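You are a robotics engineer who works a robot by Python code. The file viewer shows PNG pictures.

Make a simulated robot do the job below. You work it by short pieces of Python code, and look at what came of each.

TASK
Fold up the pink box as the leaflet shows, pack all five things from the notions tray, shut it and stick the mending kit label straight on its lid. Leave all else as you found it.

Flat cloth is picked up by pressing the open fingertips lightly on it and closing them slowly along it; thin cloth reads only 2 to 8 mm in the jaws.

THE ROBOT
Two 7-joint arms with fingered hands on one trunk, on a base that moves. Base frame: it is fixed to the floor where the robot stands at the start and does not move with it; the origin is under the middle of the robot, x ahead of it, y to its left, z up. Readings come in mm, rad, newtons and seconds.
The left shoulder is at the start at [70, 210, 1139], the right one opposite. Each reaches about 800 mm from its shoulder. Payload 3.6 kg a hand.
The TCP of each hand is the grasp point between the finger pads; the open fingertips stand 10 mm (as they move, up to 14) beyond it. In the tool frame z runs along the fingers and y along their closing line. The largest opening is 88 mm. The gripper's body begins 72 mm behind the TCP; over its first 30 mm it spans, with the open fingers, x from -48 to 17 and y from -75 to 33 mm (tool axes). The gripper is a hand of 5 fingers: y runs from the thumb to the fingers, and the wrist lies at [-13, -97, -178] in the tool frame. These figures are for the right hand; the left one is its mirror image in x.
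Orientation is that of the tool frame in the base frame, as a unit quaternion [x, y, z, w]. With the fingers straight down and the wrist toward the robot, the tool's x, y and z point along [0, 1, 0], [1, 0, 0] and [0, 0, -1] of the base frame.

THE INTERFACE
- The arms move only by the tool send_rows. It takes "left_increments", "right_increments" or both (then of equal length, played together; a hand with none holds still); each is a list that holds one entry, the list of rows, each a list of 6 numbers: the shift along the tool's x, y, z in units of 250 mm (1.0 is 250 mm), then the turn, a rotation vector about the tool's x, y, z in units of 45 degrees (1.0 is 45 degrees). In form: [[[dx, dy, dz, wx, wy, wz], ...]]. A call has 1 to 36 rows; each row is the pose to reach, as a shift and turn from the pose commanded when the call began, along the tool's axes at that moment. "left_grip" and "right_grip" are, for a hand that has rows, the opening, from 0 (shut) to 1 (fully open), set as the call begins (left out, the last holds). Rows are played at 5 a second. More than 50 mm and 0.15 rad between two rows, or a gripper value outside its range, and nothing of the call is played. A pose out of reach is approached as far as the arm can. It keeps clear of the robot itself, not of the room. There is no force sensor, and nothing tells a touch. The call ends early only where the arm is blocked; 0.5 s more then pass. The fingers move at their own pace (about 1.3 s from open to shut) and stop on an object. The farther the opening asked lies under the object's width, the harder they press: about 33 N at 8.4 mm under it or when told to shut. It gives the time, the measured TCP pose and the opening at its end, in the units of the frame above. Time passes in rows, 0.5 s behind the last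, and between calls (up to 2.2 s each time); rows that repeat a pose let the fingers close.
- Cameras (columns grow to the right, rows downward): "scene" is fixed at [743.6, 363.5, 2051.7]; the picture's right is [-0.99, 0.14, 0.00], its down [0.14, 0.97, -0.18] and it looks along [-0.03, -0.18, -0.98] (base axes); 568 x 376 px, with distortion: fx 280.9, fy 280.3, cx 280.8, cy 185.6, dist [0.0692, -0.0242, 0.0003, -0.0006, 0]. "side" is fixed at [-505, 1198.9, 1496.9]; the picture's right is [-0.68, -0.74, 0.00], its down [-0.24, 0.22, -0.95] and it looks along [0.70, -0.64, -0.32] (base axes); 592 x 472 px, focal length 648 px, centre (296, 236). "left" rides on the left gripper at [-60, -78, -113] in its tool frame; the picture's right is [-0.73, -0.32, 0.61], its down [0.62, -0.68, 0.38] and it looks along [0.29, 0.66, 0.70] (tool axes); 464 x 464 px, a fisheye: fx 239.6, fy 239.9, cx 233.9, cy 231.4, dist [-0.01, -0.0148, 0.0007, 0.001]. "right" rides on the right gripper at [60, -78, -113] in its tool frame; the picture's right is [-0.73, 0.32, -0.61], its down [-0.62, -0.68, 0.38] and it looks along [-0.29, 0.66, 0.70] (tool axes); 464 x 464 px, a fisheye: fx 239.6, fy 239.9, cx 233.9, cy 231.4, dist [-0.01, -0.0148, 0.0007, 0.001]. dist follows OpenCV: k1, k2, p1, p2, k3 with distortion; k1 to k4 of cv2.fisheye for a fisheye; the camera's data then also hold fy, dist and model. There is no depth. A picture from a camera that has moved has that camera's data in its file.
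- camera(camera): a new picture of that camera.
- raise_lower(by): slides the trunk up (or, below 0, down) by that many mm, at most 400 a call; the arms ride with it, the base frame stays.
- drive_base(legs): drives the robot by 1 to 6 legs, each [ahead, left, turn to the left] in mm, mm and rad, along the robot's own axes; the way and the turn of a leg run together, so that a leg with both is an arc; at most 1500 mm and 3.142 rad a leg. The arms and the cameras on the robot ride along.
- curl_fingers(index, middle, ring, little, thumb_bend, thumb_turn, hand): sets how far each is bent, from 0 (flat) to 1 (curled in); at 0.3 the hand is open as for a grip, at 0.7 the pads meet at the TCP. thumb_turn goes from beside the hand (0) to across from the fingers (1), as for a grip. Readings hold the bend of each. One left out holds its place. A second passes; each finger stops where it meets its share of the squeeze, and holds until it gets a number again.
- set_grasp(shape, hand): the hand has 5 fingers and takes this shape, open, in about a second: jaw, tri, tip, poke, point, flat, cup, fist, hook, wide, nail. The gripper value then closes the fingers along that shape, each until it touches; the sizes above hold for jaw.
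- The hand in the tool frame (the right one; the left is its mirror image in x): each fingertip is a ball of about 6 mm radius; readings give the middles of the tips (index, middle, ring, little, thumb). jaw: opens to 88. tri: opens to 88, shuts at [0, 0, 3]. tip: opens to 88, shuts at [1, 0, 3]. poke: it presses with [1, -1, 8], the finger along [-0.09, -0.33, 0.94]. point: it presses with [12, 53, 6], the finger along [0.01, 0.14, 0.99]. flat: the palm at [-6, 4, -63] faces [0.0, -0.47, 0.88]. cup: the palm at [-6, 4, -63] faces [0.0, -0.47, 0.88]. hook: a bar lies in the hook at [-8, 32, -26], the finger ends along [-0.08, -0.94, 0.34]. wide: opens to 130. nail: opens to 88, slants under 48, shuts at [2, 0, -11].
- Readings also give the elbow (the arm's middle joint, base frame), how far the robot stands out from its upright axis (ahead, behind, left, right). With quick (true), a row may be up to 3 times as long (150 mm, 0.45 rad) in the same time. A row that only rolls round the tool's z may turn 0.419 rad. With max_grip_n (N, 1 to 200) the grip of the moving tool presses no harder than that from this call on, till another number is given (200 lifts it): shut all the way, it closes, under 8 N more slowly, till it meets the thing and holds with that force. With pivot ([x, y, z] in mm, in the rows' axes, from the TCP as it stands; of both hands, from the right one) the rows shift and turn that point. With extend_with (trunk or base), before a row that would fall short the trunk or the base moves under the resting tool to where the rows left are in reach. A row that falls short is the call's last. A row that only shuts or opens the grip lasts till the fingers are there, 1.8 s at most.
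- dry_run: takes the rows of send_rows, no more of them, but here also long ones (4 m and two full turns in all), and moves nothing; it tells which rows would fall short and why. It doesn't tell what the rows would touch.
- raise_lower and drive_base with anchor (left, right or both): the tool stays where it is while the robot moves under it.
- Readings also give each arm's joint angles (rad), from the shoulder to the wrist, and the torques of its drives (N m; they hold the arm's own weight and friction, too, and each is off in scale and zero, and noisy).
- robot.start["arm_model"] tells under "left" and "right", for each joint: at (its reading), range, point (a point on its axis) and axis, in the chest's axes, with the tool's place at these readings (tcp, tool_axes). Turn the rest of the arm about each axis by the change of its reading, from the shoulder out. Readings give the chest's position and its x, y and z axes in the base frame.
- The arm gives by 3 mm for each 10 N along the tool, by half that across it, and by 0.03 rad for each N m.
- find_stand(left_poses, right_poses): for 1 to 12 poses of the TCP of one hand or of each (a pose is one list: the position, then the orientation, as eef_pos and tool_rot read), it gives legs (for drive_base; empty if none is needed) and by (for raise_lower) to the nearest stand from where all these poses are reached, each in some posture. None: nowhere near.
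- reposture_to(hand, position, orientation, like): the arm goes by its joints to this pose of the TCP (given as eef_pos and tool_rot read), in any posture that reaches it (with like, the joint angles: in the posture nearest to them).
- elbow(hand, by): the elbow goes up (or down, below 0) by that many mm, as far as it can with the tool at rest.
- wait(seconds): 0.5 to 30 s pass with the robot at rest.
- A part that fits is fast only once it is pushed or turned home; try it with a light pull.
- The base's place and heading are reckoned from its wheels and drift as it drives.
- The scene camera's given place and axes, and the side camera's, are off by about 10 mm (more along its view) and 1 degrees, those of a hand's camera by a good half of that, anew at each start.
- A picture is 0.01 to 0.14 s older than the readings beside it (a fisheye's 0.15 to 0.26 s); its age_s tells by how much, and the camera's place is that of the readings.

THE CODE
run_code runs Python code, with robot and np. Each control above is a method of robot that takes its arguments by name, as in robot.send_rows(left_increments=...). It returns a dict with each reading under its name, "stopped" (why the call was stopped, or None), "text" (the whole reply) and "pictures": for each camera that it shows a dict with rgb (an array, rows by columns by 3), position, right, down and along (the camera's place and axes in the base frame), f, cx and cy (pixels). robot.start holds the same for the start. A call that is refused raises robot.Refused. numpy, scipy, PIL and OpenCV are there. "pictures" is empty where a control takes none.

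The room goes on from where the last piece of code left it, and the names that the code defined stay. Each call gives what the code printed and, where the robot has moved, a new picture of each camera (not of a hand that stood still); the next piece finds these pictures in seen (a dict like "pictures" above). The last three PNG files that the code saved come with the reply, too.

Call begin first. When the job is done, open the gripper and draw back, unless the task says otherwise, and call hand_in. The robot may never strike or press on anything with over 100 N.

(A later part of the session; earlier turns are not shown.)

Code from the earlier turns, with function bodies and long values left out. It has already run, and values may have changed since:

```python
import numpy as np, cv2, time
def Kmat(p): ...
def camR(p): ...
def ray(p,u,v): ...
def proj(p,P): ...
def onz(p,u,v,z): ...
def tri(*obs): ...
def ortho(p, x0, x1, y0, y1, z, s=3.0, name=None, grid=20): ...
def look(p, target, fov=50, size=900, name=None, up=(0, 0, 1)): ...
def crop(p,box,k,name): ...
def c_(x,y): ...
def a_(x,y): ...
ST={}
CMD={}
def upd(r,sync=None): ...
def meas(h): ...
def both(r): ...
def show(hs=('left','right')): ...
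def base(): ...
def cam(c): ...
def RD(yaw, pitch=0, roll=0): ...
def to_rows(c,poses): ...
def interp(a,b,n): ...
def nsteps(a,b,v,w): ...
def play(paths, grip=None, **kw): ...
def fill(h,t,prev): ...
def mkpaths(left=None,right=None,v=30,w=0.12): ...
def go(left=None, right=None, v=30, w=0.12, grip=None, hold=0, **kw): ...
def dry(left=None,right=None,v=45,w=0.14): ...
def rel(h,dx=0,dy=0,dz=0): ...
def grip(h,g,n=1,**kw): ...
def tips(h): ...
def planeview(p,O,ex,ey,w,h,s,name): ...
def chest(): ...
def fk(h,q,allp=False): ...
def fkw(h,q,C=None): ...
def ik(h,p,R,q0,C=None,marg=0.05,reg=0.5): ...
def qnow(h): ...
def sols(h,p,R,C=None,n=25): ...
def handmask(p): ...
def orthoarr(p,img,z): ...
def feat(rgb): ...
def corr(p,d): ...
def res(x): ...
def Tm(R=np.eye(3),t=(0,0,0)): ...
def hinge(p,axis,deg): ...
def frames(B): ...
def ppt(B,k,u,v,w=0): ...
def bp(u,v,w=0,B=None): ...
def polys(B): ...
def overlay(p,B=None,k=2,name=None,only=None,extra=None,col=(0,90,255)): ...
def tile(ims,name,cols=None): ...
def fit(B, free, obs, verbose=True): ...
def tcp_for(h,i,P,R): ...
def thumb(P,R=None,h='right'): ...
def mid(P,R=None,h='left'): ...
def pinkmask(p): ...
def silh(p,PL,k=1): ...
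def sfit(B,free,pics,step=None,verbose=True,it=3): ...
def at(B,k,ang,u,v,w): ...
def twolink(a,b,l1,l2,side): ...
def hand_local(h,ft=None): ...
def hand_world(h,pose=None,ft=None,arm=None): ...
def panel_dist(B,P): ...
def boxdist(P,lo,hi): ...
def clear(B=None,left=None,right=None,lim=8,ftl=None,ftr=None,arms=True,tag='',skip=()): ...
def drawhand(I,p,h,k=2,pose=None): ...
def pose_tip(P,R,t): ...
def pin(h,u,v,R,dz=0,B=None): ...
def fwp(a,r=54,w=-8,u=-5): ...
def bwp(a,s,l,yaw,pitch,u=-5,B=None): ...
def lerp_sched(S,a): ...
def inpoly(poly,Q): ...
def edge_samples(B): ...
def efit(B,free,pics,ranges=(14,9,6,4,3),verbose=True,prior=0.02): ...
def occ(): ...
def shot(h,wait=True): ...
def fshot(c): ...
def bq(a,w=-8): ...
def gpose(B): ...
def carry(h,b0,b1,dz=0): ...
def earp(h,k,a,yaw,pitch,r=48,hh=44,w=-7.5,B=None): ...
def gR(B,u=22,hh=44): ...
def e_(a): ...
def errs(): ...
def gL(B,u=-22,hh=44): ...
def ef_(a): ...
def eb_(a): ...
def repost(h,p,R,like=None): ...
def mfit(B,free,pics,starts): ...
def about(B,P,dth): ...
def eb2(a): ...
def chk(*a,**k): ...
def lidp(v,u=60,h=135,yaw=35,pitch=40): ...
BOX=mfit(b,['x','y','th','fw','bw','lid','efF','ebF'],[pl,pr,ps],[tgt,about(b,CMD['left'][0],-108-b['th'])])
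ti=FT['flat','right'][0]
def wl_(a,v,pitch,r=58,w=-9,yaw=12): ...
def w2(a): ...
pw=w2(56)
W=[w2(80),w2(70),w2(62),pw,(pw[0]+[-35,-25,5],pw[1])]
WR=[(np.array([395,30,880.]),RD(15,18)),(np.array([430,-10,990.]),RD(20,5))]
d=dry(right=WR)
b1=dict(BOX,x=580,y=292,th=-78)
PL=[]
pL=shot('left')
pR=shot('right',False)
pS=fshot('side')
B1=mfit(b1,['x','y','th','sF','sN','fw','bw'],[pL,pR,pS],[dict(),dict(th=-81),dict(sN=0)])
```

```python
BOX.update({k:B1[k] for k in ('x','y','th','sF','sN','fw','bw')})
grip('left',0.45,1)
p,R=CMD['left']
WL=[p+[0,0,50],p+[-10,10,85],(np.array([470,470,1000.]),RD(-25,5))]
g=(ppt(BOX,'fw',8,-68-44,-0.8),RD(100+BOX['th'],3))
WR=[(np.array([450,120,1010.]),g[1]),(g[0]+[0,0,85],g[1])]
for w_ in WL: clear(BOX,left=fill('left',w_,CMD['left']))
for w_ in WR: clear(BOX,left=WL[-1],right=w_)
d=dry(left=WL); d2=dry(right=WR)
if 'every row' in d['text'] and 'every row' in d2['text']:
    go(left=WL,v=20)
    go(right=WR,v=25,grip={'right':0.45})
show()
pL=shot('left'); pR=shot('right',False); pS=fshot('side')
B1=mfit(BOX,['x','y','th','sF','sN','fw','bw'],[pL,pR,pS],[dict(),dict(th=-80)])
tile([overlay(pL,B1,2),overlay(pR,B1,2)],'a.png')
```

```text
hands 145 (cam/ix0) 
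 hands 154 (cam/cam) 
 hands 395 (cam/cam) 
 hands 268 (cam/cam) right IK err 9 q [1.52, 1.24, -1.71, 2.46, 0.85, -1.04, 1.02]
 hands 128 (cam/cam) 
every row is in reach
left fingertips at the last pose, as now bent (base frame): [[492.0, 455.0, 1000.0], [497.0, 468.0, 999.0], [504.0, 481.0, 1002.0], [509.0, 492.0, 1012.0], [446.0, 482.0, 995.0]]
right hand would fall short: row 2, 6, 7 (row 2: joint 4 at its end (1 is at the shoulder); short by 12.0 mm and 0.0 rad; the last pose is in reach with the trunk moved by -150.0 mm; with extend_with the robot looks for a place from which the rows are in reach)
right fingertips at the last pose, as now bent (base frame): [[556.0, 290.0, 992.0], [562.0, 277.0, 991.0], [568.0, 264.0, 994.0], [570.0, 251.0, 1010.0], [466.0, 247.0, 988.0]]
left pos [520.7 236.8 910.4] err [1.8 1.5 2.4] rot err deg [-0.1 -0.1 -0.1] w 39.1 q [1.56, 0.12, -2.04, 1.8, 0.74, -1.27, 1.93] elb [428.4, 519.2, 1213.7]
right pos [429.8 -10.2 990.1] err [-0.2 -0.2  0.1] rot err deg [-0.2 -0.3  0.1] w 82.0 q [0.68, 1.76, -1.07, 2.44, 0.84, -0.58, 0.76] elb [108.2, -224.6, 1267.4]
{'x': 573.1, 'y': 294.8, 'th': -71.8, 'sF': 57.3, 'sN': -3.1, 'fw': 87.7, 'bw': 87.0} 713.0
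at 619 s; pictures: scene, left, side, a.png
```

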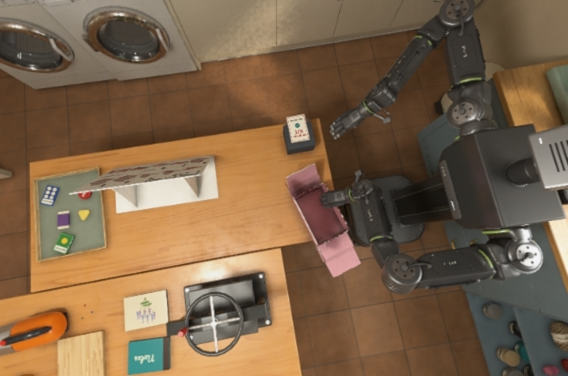

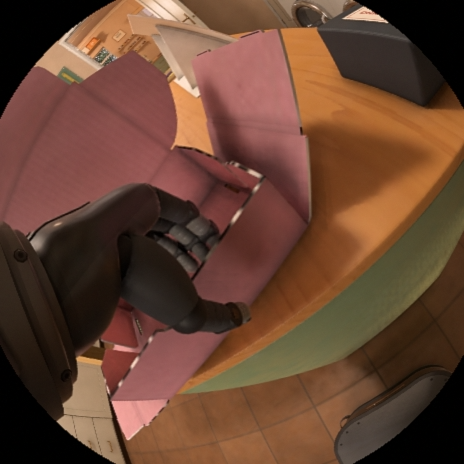

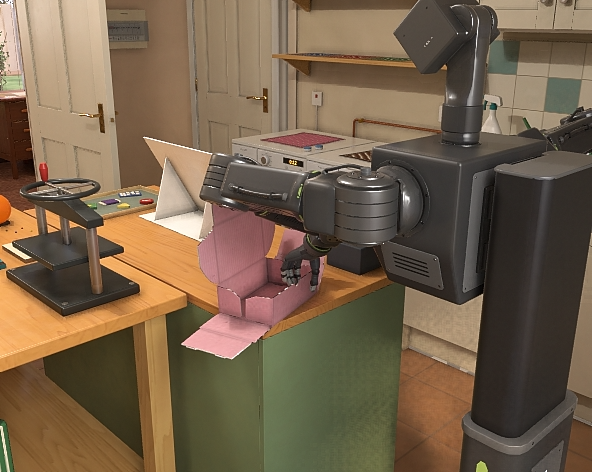

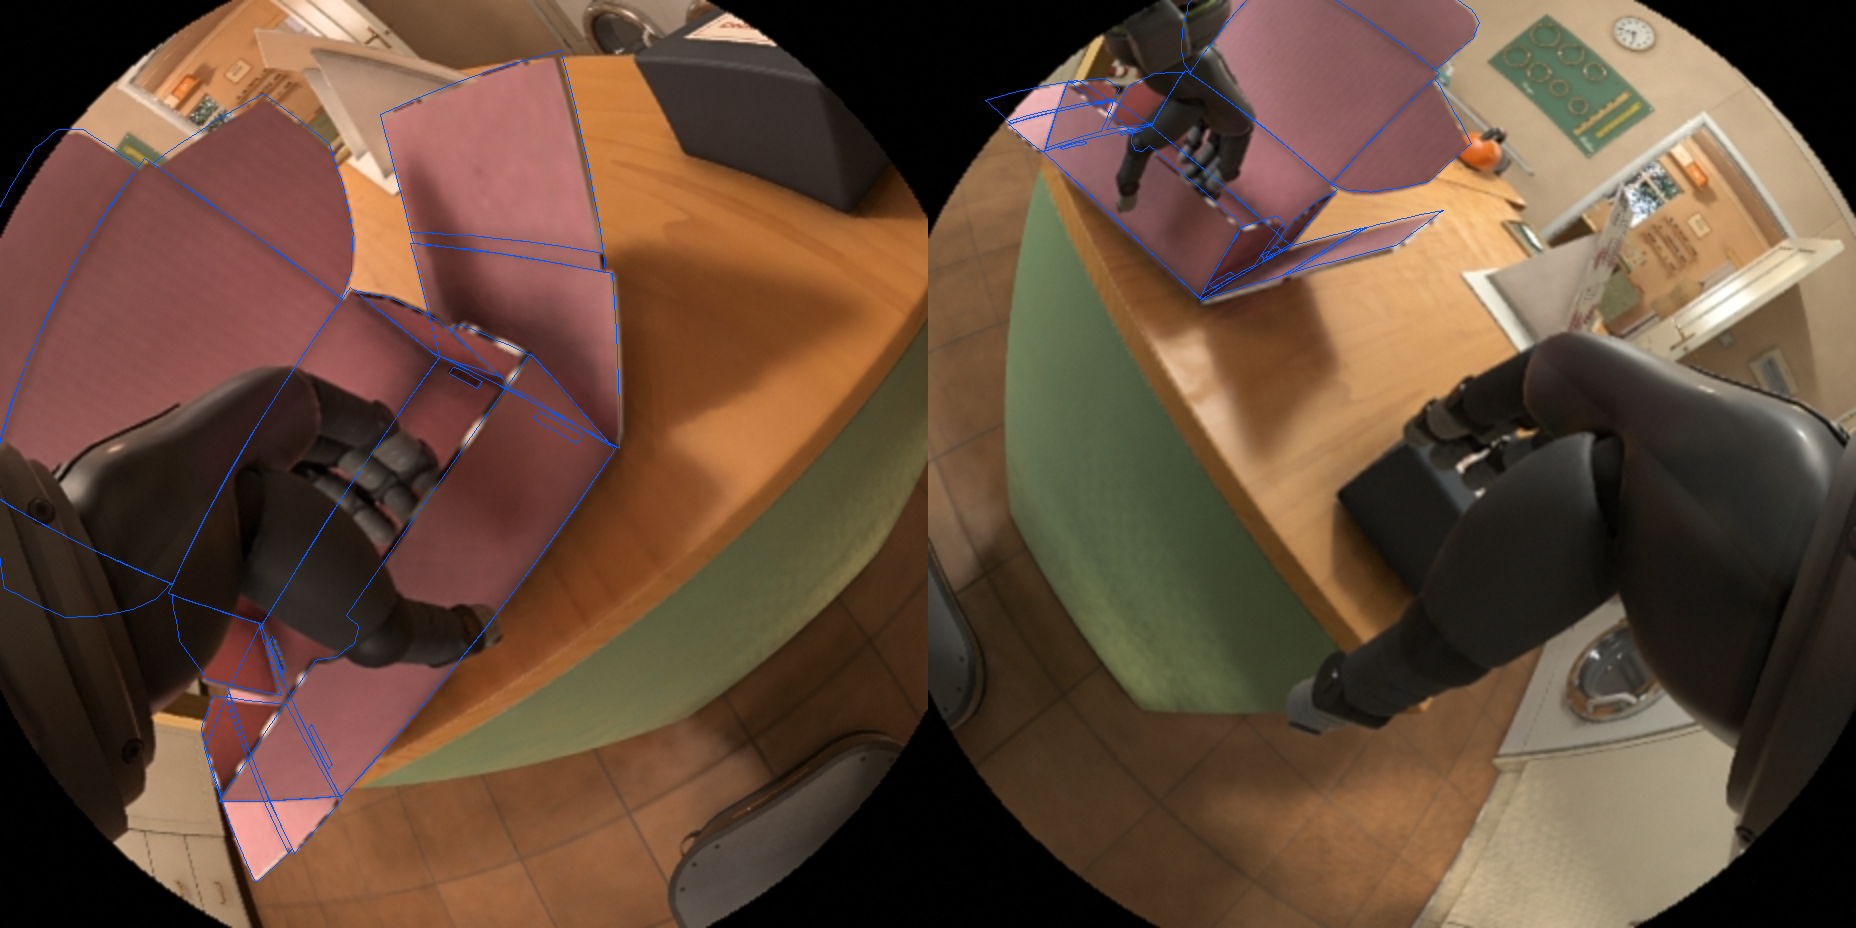

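```python
BOX.update({k:B1[k] for k in ('x','y','th','sF','sN','fw','bw')})
g=(ppt(BOX,'fw',8,-68-44,-0.8),RD(100+BOX['th'],3))
WR=[(np.array([470,40,1010.]),g[1]),(np.array([495,150,1010.]),g[1]),(g[0]+[0,0,85],g[1])]
WL[-1]=(np.array([470,500,1000.]),RD(-25,5))
for w_ in WR: clear(BOX,left=WL[-1],right=w_)
d=dry(left=WL); d2=dry(right=WR)
if 'every row' in d['text'] and 'every row' in d2['text']:
    go(left=WL,v=20)
    go(right=WR,v=25,grip={'right':0.45})
show()
pL=shot('left'); pR=shot('right',False); pS=fshot('side')
B1=mfit(BOX,['x','y','th','sF','sN','fw','bw'],[pL,pR,pS],[dict(),dict(th=-75)])
tile([overlay(pL,B1,2),overlay(pR,B1,2)],'a.png')
```

```text
hands 388 (cam/cam) 
 hands 279 (cam/cam) 
 hands 167 (cam/cam) 
every row is in reach
left fingertips at the last pose, as now bent (base frame): [[492.0, 485.0, 999.0], [498.0, 498.0, 999.0], [504.0, 511.0, 1002.0], [510.0, 522.0, 1012.0], [446.0, 512.0, 994.0]]
right hand would fall short: row 7, 8 (row 7: the arm would meet the other arm; short by 8.0 mm and 0.0 rad; the last pose is in reach with the trunk moved by -150.0 mm; with extend_with the robot looks for a place from which the rows are in reach)
right fingertips at the last pose, as now bent (base frame): [[550.0, 293.0, 992.0], [557.0, 281.0, 991.0], [564.0, 269.0, 994.0], [567.0, 256.0, 1010.0], [464.0, 241.0, 988.0]]
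left pos [520.7 236.8 910.4] err [1.8 1.5 2.4] rot err deg [-0.1 -0.1 -0.1] w 39.7 q [1.56, 0.12, -2.04, 1.8, 0.74, -1.27, 1.93] elb [428.4, 519.2, 1213.7]
right pos [429.8 -10.1 990.1] err [-0.2 -0.1  0.1] rot err deg [-0.2 -0.3  0.1] w 82.0 q [0.68, 1.76, -1.07, 2.44, 0.84, -0.58, 0.76] elb [108.2, -224.6, 1267.4]
{'x': 573.1, 'y': 294.8, 'th': -71.8, 'sF': 57.3, 'sN': -3.1, 'fw': 87.7, 'bw': 87.0} 713.0
at 619 s; pictures: scene, side, a.png
```

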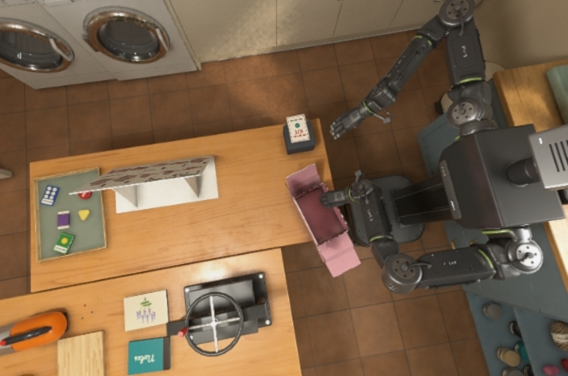

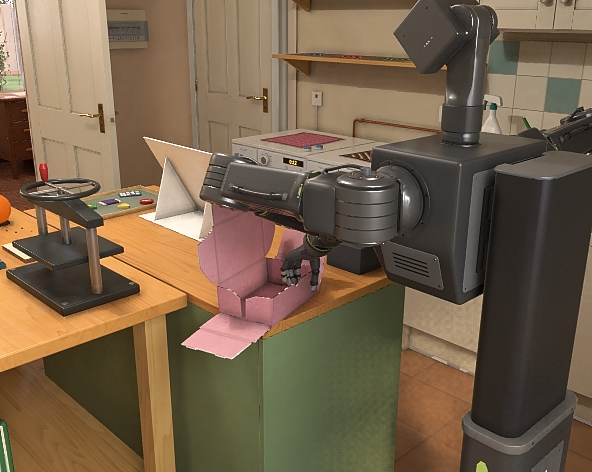

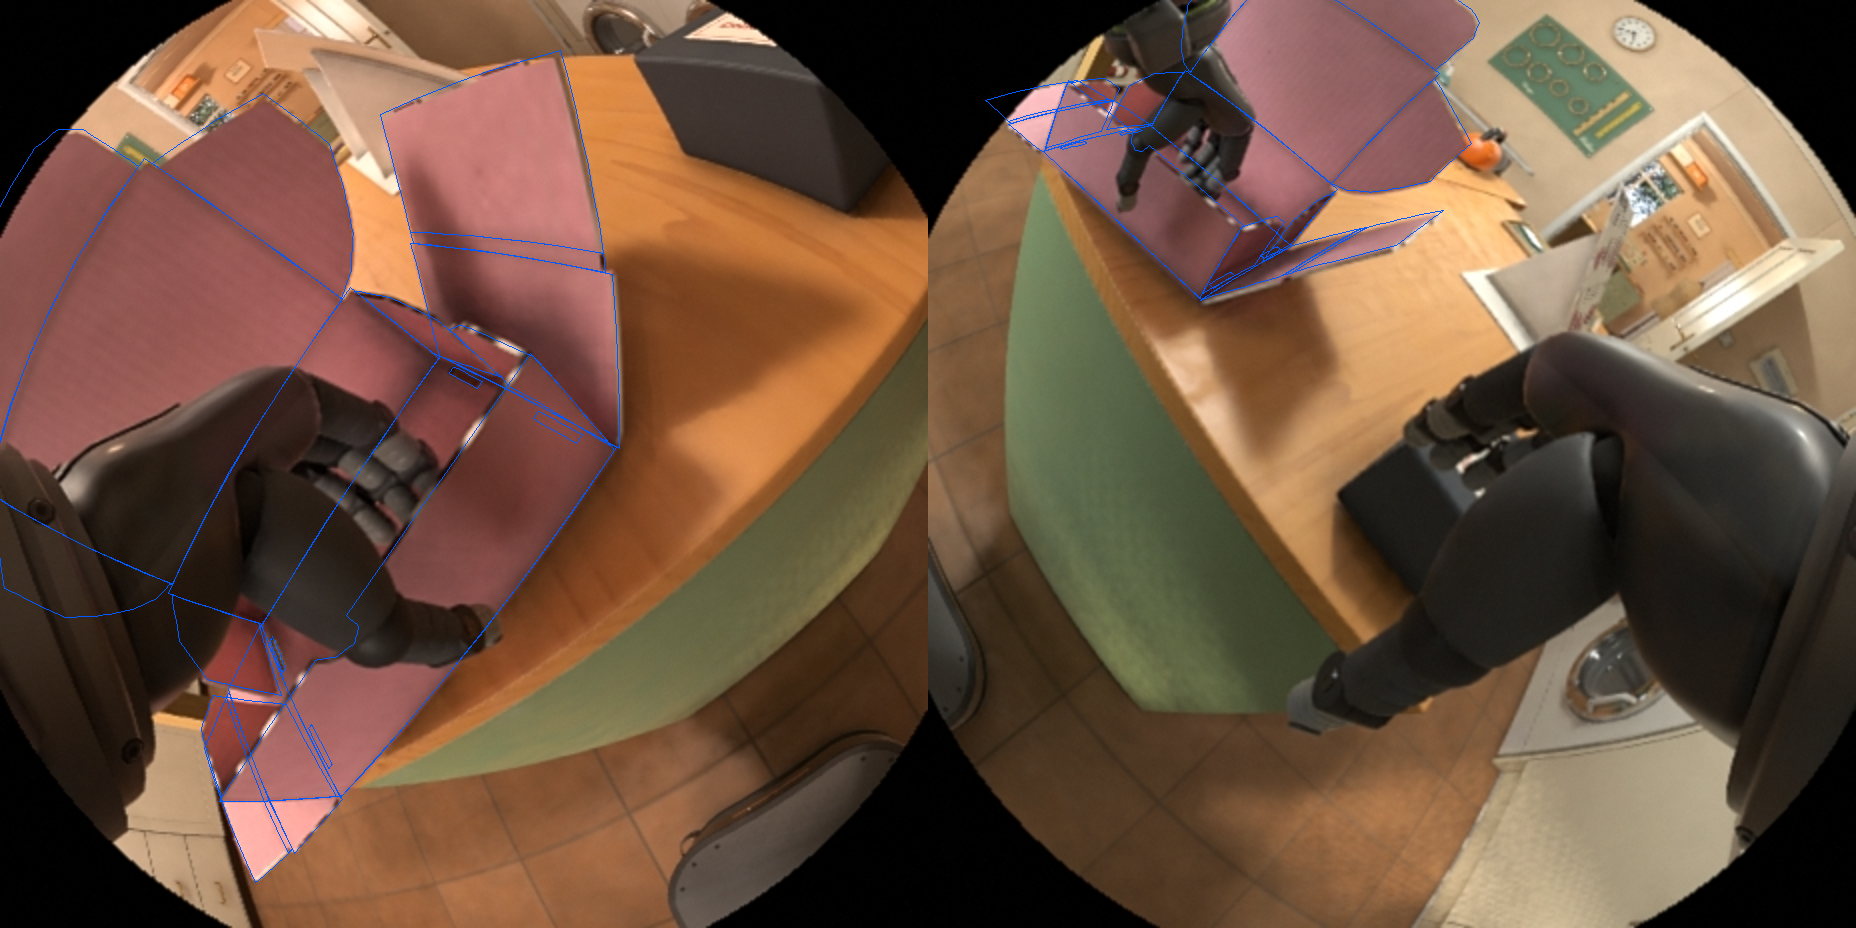

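```python
import io, contextlib
def mv(left=None,right=None,**kw):
    with contextlib.redirect_stdout(io.StringIO()):
        d=dry(left=left,right=right)
    if 'every row' not in d['text']:
        print('NOT MOVED:',d['text'][:420]); return False
    r=go(left=left,right=right,**kw)
    return not r.get('stopped')
def see(free,starts=({},),B=None,cams='LRS',k=2):
    global pL,pR,pS,B1
    pL=shot('left'); pR=shot('right',False); pS=fshot('side')
    P=[p for c,p in zip('LRS',(pL,pR,pS)) if c in cams]
    B1=mfit(B or BOX,free,P,list(starts)) if free else dict(B or BOX)
    tile([overlay(pL,B1,k),overlay(pR,B1,k)],'a.png')
if mv(left=WL,v=20): mv(right=WR,v=25,grip={'right':0.45})
show()
see(['x','y','th','sF','sN','fw','bw'],[{},dict(th=-75)])
```

```text
left pos [470.6 500.5 999.1] err [ 0.6  0.5 -0.9] rot err deg [-0.5 -0.4  0.1] w 39.7 q [1.85, 1.32, -2.14, 2.4, 0.78, -0.78, 0.97] elb [220.2, 794.2, 1245.5]
right pos [509.2 265.4 990. ] err [ 0.6  0.2 -1.9] rot err deg [-0.2  0.  -0.1] w 38.9 q [1.18, 0.65, -1.39, 2.17, 0.69, -1.31, 1.03] elb [363.1, -79.1, 1135.1]
{'x': 572.6, 'y': 298.1, 'th': -72.3, 'sF': 57.8, 'sN': -2.9, 'fw': 87.8, 'bw': 86.5} 902.0
at 627 s; pictures: scene, right, left, side, a.png
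```

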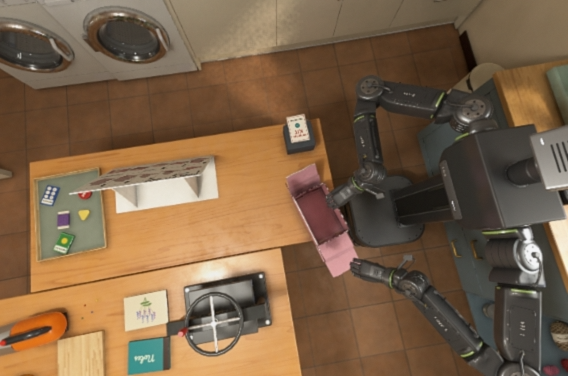

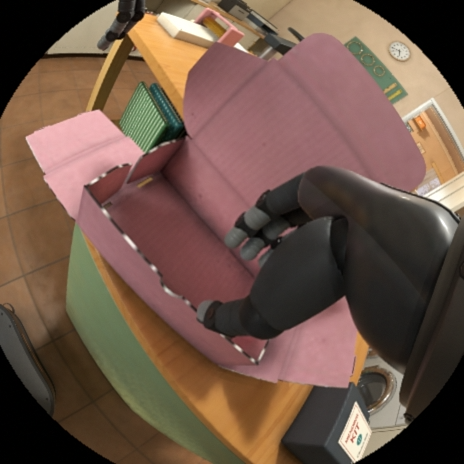

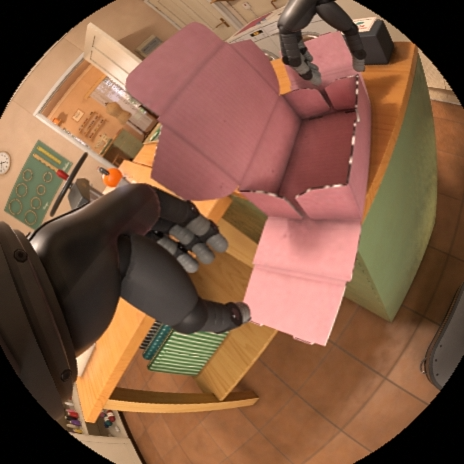

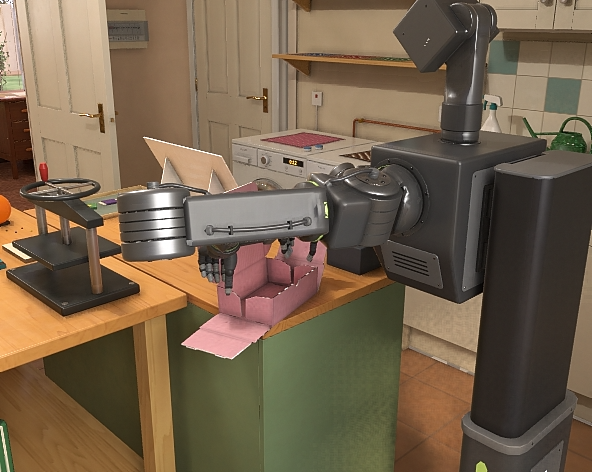

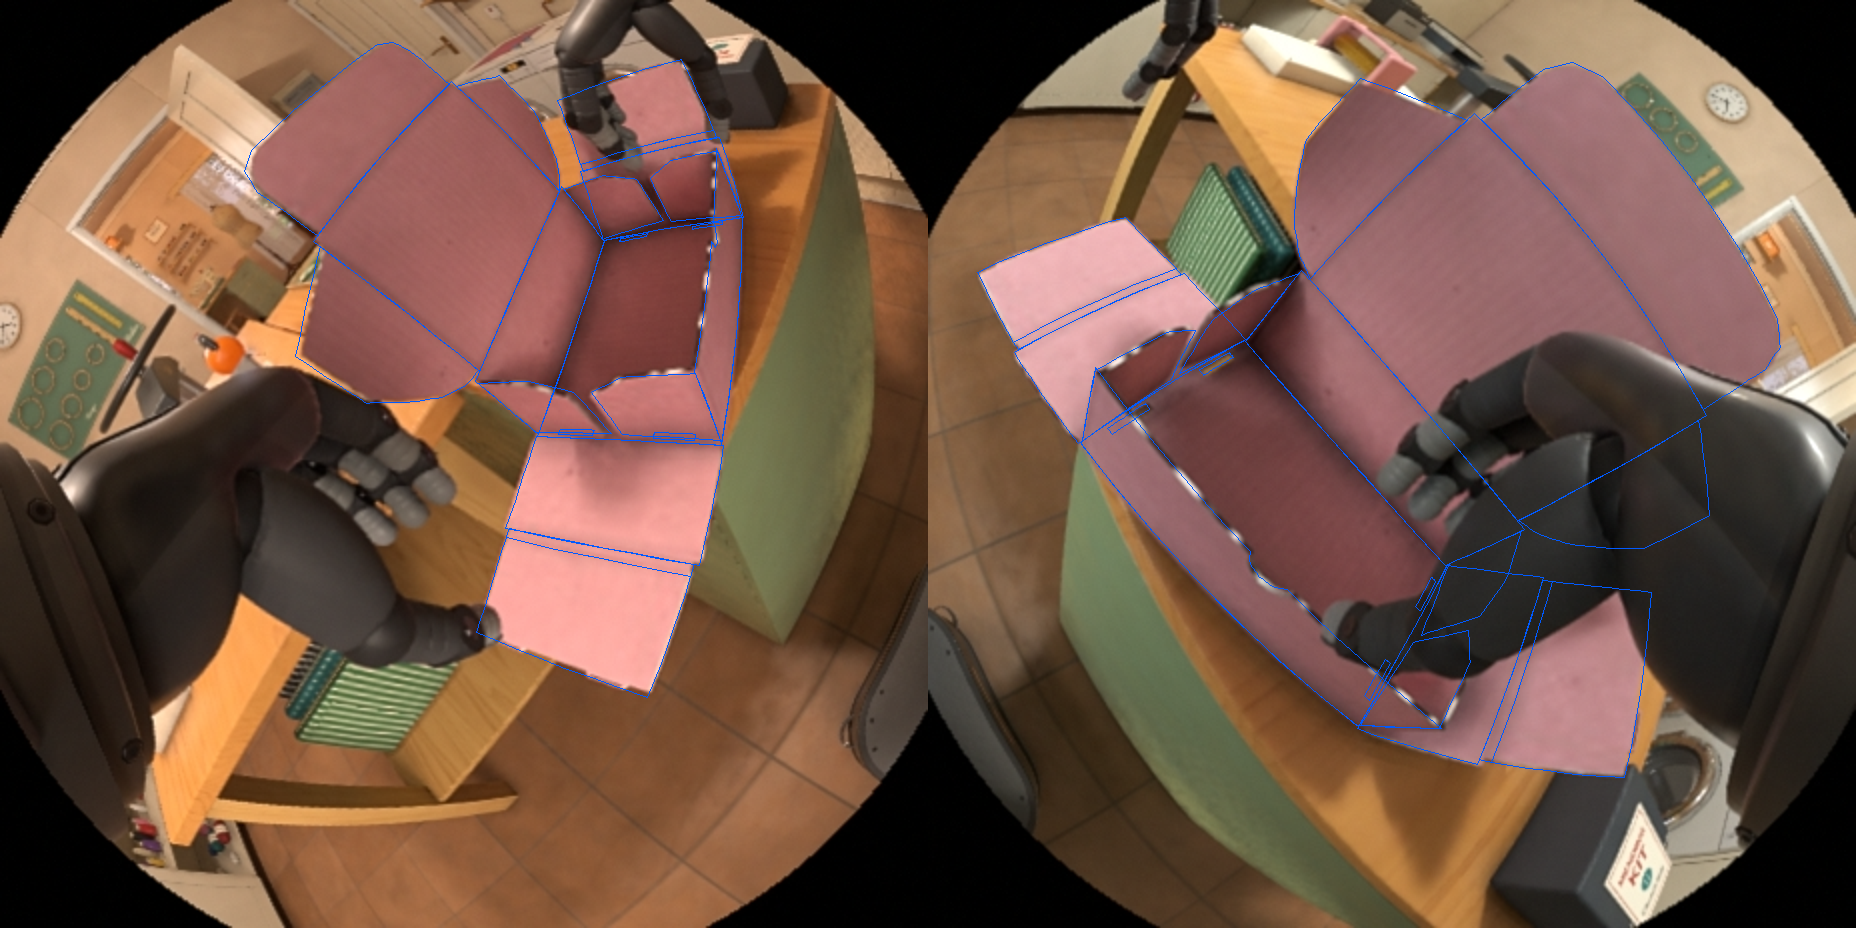

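```python
B1=efit(B1,['x','y','th','fw','bw','lid','tuck','efN','ebN','efF','ebF','dN','dF','sF','sN'],[pL,pR,pS],ranges=(6,4,3))
BOX.update(B1)
g=(ppt(BOX,'fw',8,-68-44,-0.8),RD(100+BOX['th'],3))
clear(BOX,right=g)
if mv(right=[(g[0]+[0,0,50],g[1]),g],v=15):
    grip('right',0,2,max_grip_n=25)
    mv(right=[rel('right',dz=-3)],v=3)
upd(robot.set_grasp(shape='flat',hand='left'))
show()
see(['x','y','th','sF','sN','fw','bw'],[{},dict(th=-75)])
print(ST['left_fingertips'], ti)
```

```text
{'x': 573.0, 'y': 297.4, 'th': -72.2, 'fw': 87.8, 'bw': 87.5, 'lid': -3.2, 'tuck': -1.1, 'efN': 88.0, 'ebN': 86.1, 'efF': 85.7, 'ebF': 86.1, 'dN': 1.6, 'dF': -0.9, 'sF': 57.6, 'sN': -2.8} n 1066 med 0.48
 hands 182 (cam/cam) 
left pos [470.5 500.4 999.3] err [ 0.5  0.4 -0.7] rot err deg [-0.5 -0.4  0.1] w 80.6 q [1.85, 1.32, -2.14, 2.4, 0.78, -0.78, 0.97] elb [218.0, 793.3, 1241.8]
right pos [509.  268.6 906.5] err [0.7 0.4 2.6] rot err deg [-0.3  0.  -0.3] w 0.0 q [1.07, 0.63, -1.54, 2.05, 0.48, -1.15, 1.1] elb [352.7, -75.5, 1102.2]
{'x': 569.0, 'y': 298.3, 'th': -70.5, 'sF': 56.5, 'sN': -1.9, 'fw': 88.3, 'bw': 87.9} 733.0
[[-9.8, 80.7, -21.0], [9.3, 88.9, -15.3], [27.0, 81.2, -19.5], [46.1, 64.0, -31.5], [-33.8, 47.7, -39.5]] [  9.8  81.  -20.1]
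at 633 s; pictures: scene, right, left, side, a.png
```

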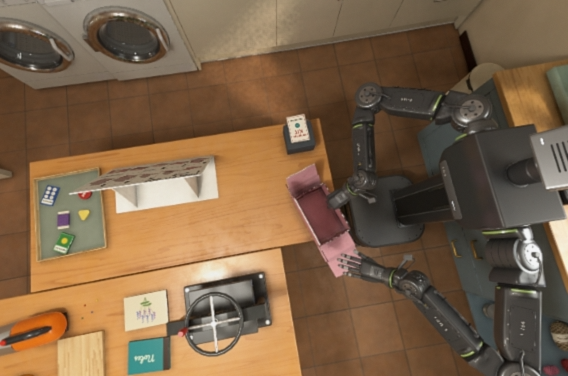

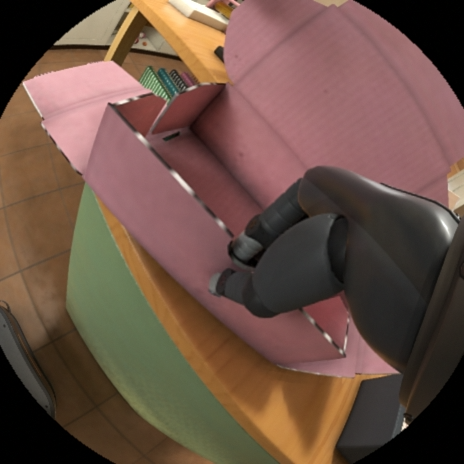

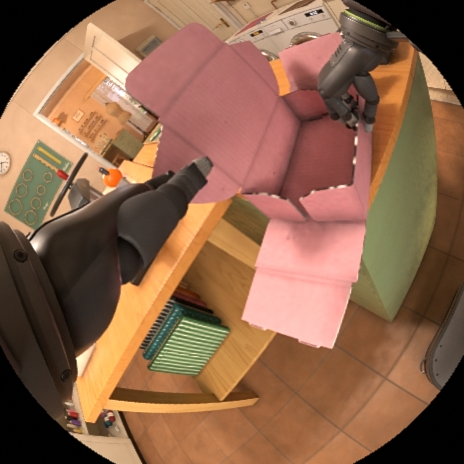

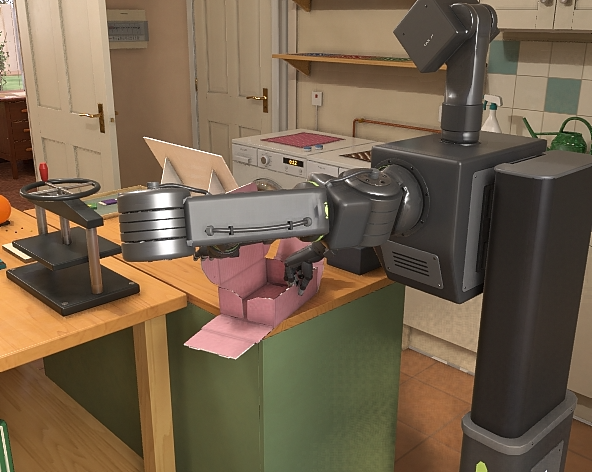

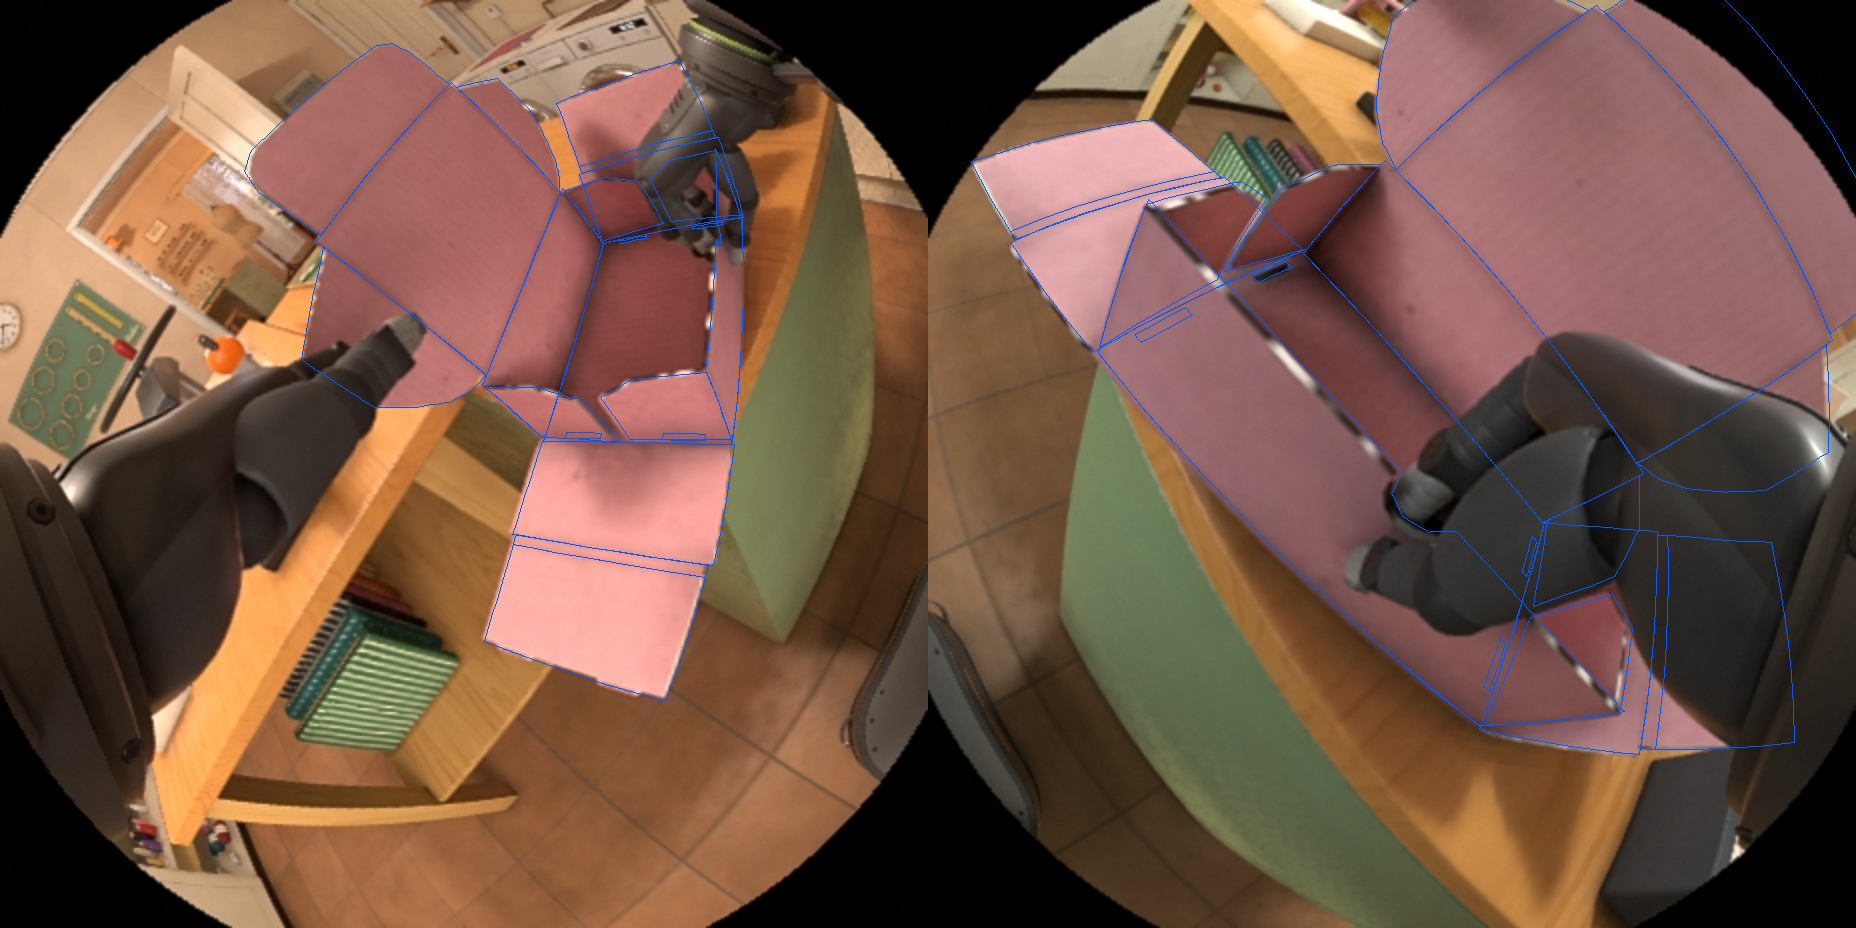

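```python
BOX.update({k:B1[k] for k in ('x','y','th','sF','sN','fw','bw')})
tiL=ti*[-1,1,1]
def nl(a,v,pitch,r=58,w=-9,dy=63): return pose_tip(at(BOX,'sN',a,-(106+r),v,w),RD(BOX['th']+dy,pitch),tiL)
def n2(a): return nl(a,np.interp(a,[62,90],[-48,-28]),np.interp(a,[62,90],[22,12]),r=56,w=np.interp(a,[0,62,80,92],[-12,-11,-12,-14]),dy=np.interp(a,[62,90],[63,25]))
a0=nl(-18,-110,24,w=-12); a1=nl(-18,-48,24,w=-12)
W0=[(np.array([420,520,940.]),RD(-12,12)),(a0[0]+[0,10,50],a0[1]),a0]
prev=CMD['left']
for w_ in W0+[a1]:
    for q_ in interp(prev,w_,3): clear(BOX,left=q_,skip=('fw',),tag=str(q_[0].round(0)))
    prev=w_
for a in (0,15,30,45,62,75,85,92): clear(dict(BOX,sN=min(a,88)),left=n2(a),skip=('fw',),tag=f'{a} {n2(a)[0].round(0)}')
d=dry(left=W0+[a1]+[n2(a) for a in (0,15,30,45,62,75,85,92)])
```

```text
[453. 507. 980.] hands 170 (thT/cam) 
[437. 513. 960.] hands 173 (thT/cam) left IK err 13 q [1.31, 1.43, -1.81, 2.46, 0.4, -0.82, 1.19]
[420. 520. 940.] hands 180 (cam/cam) left IK err 21 q [1.21, 1.45, -1.87, 2.46, 0.12, -0.8, 1.4]
[396. 493. 904.] hands 158 (thT/cam) left IK err 20 q [0.93, 1.31, -1.87, 2.46, -0.36, -1.01, 1.68]
[373. 466. 868.] hands 149 (thT/cam) 
[349. 438. 832.] hands 153 (thT/cam) 
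[349. 435. 816.] hands 163 (ixT/ixT) 
[349. 432. 799.] hands 164 (ixT/ixT) 
[349. 428. 782.] hands 167 (ixT/ixT) 
[368. 435. 782.] hands 163 (ixT/ixT) 
[388. 442. 782.] hands 161 (ixT/ixT) L-iN:lt2=7
[407. 449. 782.] hands 158 (thT/ixT) L-sN:ix2=4,ix1=6 | L-pN:ix2=6 | L-iN:lt2=2,rg1=2,lt1=6
0 [404. 454. 802.] hands 156 (thT/ixT) L-sN:ix2=-7,ix3=-3,md3=2 | L-pN:ix2=-2,md2=-2,md3=1 | L-iN:rg2=-7,lt3=-6,md2=-6
15 [404. 455. 817.] hands 154 (thT/ixT) L-sN:ix2=-6,ix3=-1,ixT=4 | L-pN:ix2=-5,ix3=3,md2=4 | L-iN:ix2=-1,rg1=0,md1=1
30 [405. 452. 832.] hands 149 (thT/ixT) L-sN:ix2=-3,ix3=0,ixT=3 | L-pN:ix2=-3,ix3=3,ix1=8 | L-iN:ix2=0,ix1=7
45 [407. 446. 846.] hands 142 (ixT/ix2) L-sN:ix2=0,ix3=2,ixT=3 | L-pN:ix2=0,ix3=4 | L-iN:ix2=2
62 [411. 435. 858.] hands 129 (ixT/ix2) L-sN:ixT=3,ix3=4,ix2=5 | L-pN:ix2=5,ix3=6 | L-iN:ix2=6
75 [428. 449. 871.] hands 119 (ixT/ix1) L-sN:ixT=4
85 [446. 458. 879.] hands 111 (ixT/ix1) L-sN:ixT=6
92 [458. 461. 883.] hands 106 (ixT/ix1) L-efN:mdT=4,ixT=5 | L-sN:mdT=3,ixT=3
left hand would fall short: row 2, 3, 4, 5, 6 (row 2: joint 4 at its end (1 is at the shoulder); short by 29.0 mm and 0.087 rad; another posture of the arm reaches the last pose; with extend_with the robot looks for a place from which the rows are in reach)
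left fingertips at the last pose, as now bent (base frame): [[504.0, 401.0, 921.0], [524.0, 408.0, 918.0], [531.0, 426.0, 920.0], [531.0, 453.0, 927.0], [461.0, 410.0, 932.0]]
at 633 s; pictures: scene, side
```

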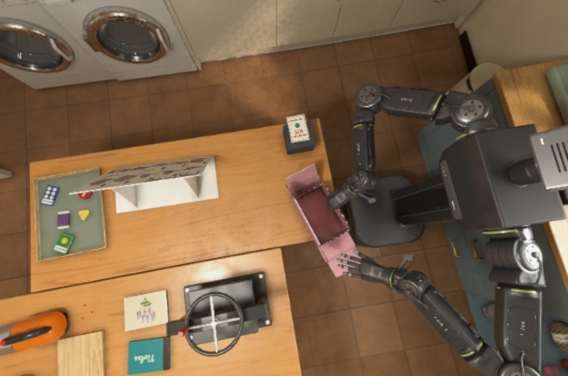

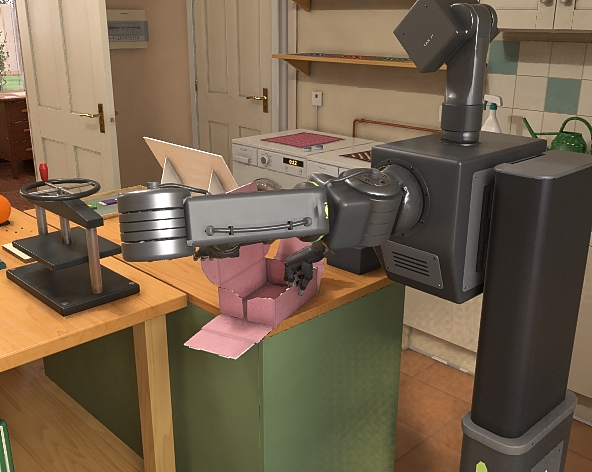

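```python
a1=nl(-22,-48,22,w=-12)
W0=[(np.array([450,640,990.]),RD(-20,8)),(np.array([420,640,860.]),RD(-15,15)),(np.array([380,610,779.]),RD(-10,22)),a1]
prev=CMD['left']
for w_ in W0:
    for q_ in interp(prev,w_,3): clear(BOX,left=q_,skip=('fw',),tag=str(q_[0].round(0)))
    prev=w_
d=dry(left=W0+[n2(a) for a in (0,15,30,45,62,75,85,92)])
```

```text
[463. 547. 997.] hands 210 (thT/cam) 
[457. 593. 993.] hands 252 (thT/cam) 
[450. 640. 990.] hands 296 (thT/cam) 
[440. 640. 947.] hands 295 (thT/cam) 
[430. 640. 903.] hands 299 (cam/cam) 
[420. 640. 860.] hands 306 (cam/cam) 
[407. 630. 833.] hands 307 (cam/cam) 
[393. 620. 806.] hands 308 (thT/ix2) 
[380. 610. 779.] hands 310 (thT/ix3) 
[389. 556. 780.] hands 258 (thT/ixT) 
[397. 501. 780.] hands 206 (thT/ixT) L-iN:ix1=3,ix2=5,rg1=5
[406. 447. 781.] hands 157 (thT/ixT) L-sN:ix2=6,ix1=7 | L-iN:lt2=4,rg1=4,lt1=7
every row is in reach
left fingertips at the last pose, as now bent (base frame): [[504.0, 401.0, 921.0], [524.0, 408.0, 918.0], [531.0, 426.0, 920.0], [531.0, 453.0, 927.0], [461.0, 410.0, 932.0]]
at 633 s; pictures: scene, side
```

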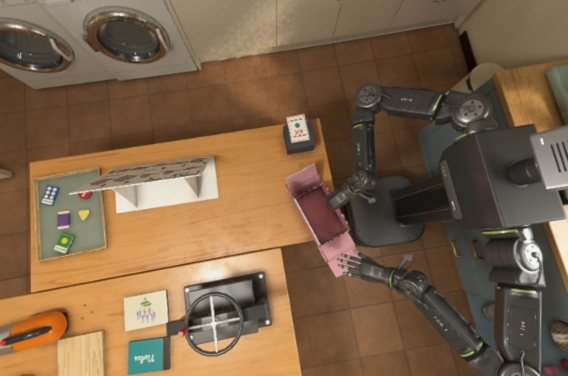

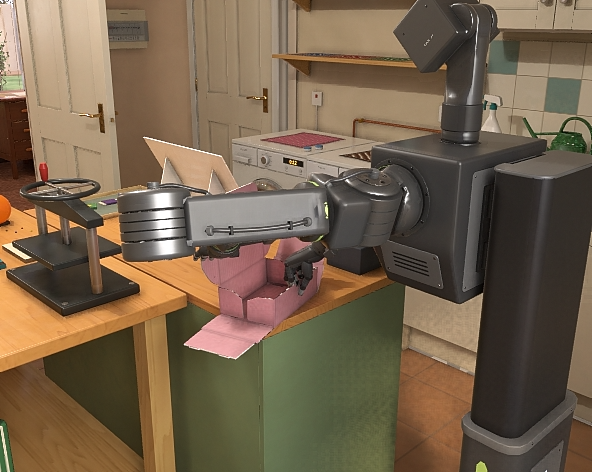

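```python
W0[2]=(W0[2][0]+[0,0,-8],W0[2][1]); W0[3]=(a1[0]+[0,0,-6],a1[1])
if mv(left=W0,v=25):
    mv(left=[n2(a) for a in (0,15,30)],v=8)
show()
see(['x','y','th','sN','iN','rx','ry'],[dict(sN=35),dict(sN=28)])
```

```text
left pos [406.3 452.5 830.5] err [ 1.8  0.6 -1.5] rot err deg [-0.1 -0.1  0.3] w 80.9 q [0.74, 1.01, -1.9, 2.27, -0.6, -1.27, 1.83] elb [235.8, 746.8, 1092.7]
right pos [509.1 268.9 906.5] err [0.8 0.7 2.6] rot err deg [-0.3  0.  -0.2] w 0.0 q [1.08, 0.63, -1.56, 2.05, 0.48, -1.14, 1.11] elb [352.9, -73.7, 1109.3]
{'x': 568.8, 'y': 297.3, 'th': -71.3, 'sN': 31.4, 'iN': -0.6, 'rx': 0.5, 'ry': -0.7} 527.0
at 641 s; pictures: scene, left, side, a.png
```

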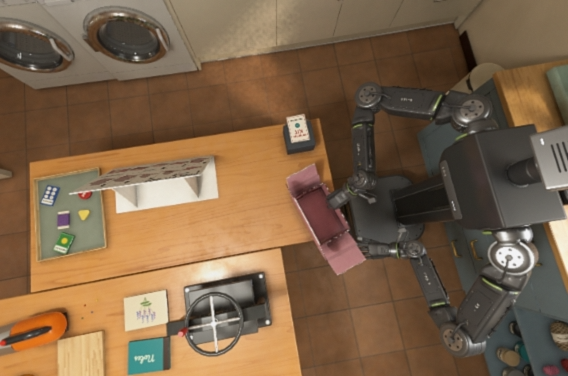

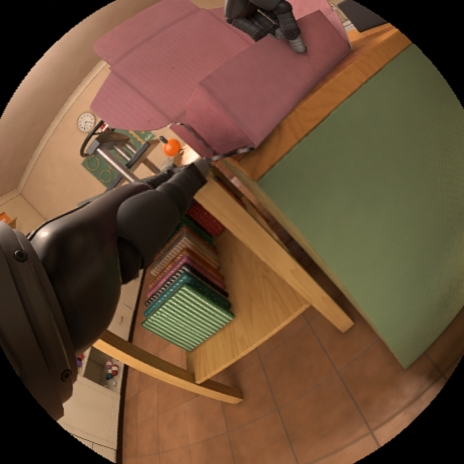

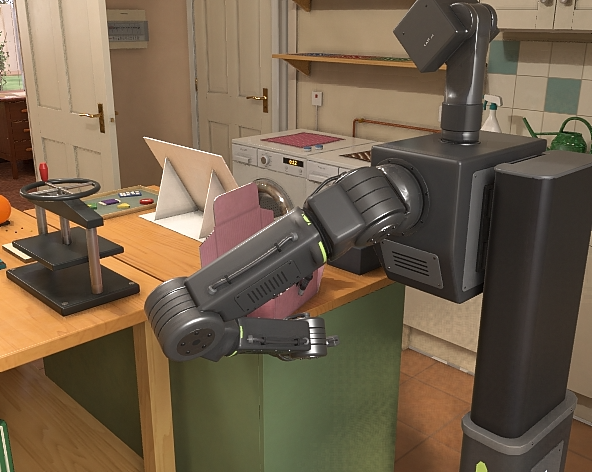

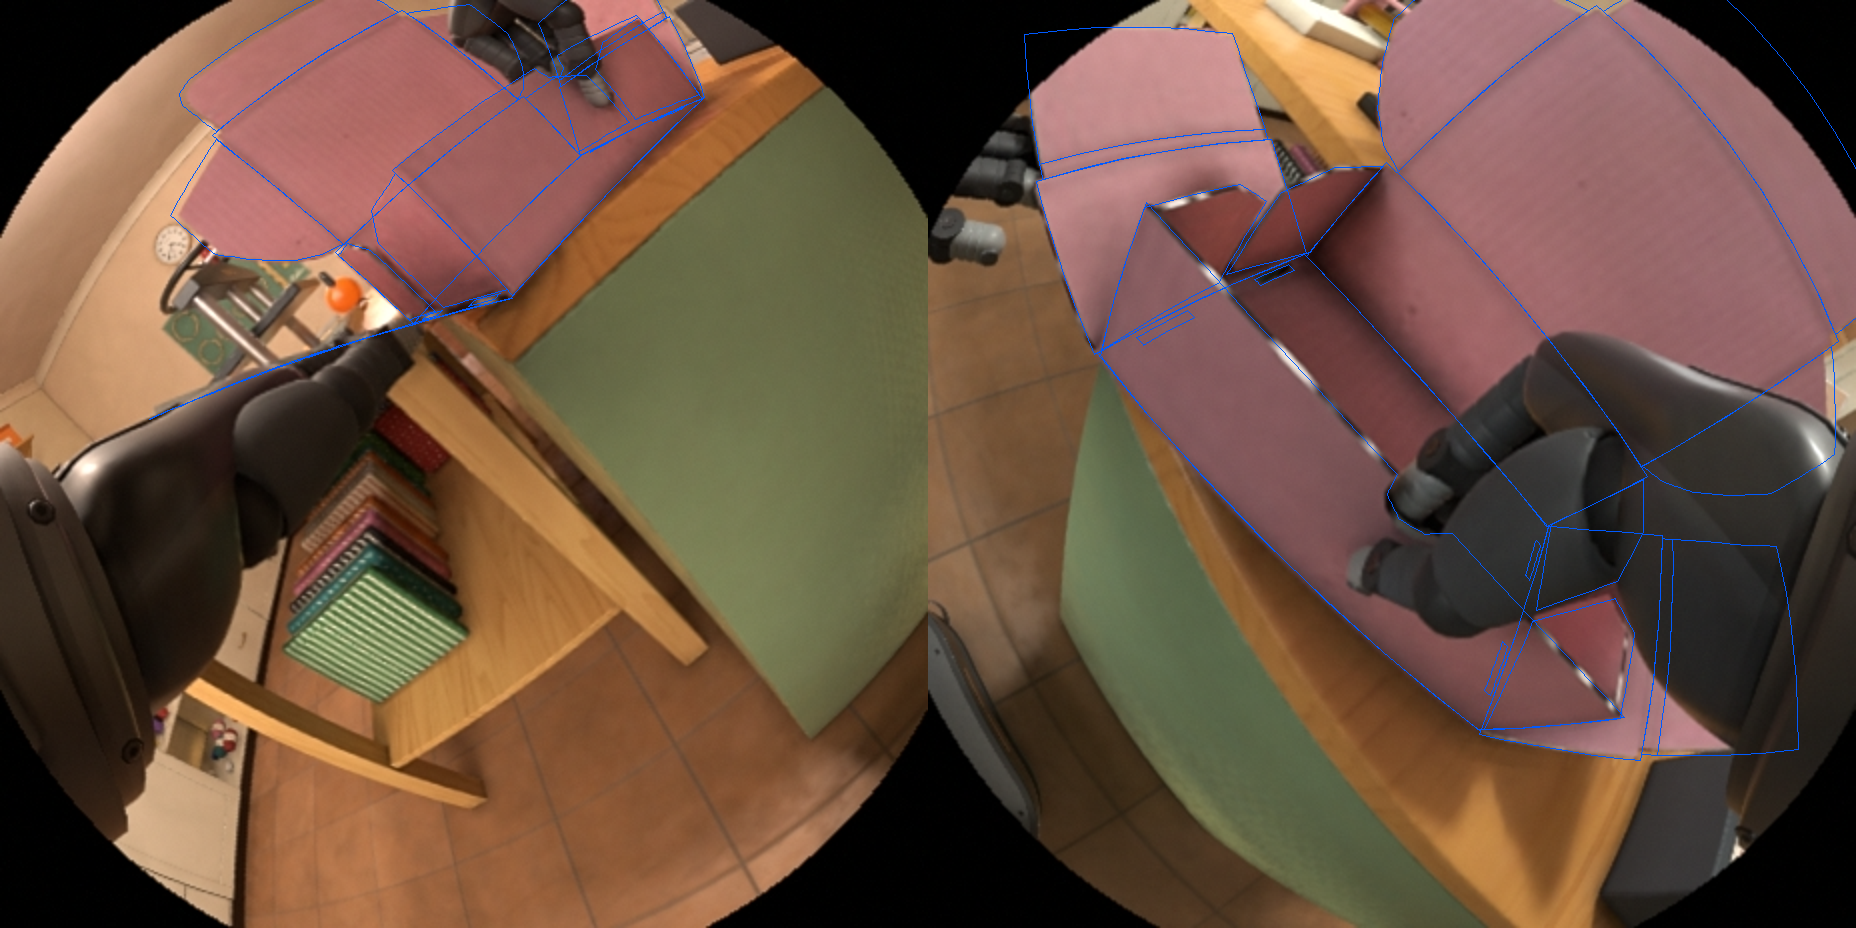

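```python
mv(left=[n2(a) for a in (45,62,70,78)],v=7,w=0.08)
show()
see(['x','y','th','sN','iN','rx','ry'],[dict(sN=74),dict(sN=68)])
```

```text
left pos [435.4 452.3 873.8] err [2.2 0.6 0.5] rot err deg [-0.4 -0.4  0.3] w 80.9 q [0.92, 1.21, -1.78, 2.32, -0.25, -0.72, 1.45] elb [223.4, 780.5, 1144.1]
right pos [509.5 267.8 904.8] err [ 1.2 -0.4  0.9] rot err deg [-0.3  0.  -0.3] w 0.0 q [1.08, 0.63, -1.56, 2.05, 0.48, -1.14, 1.11] elb [352.9, -73.7, 1109.3]
{'x': 570.3, 'y': 293.5, 'th': -73.2, 'sN': 71.5, 'iN': 3.0, 'rx': 0.3, 'ry': -0.7} 498.0
at 645 s; pictures: scene, left, side, a.png
```

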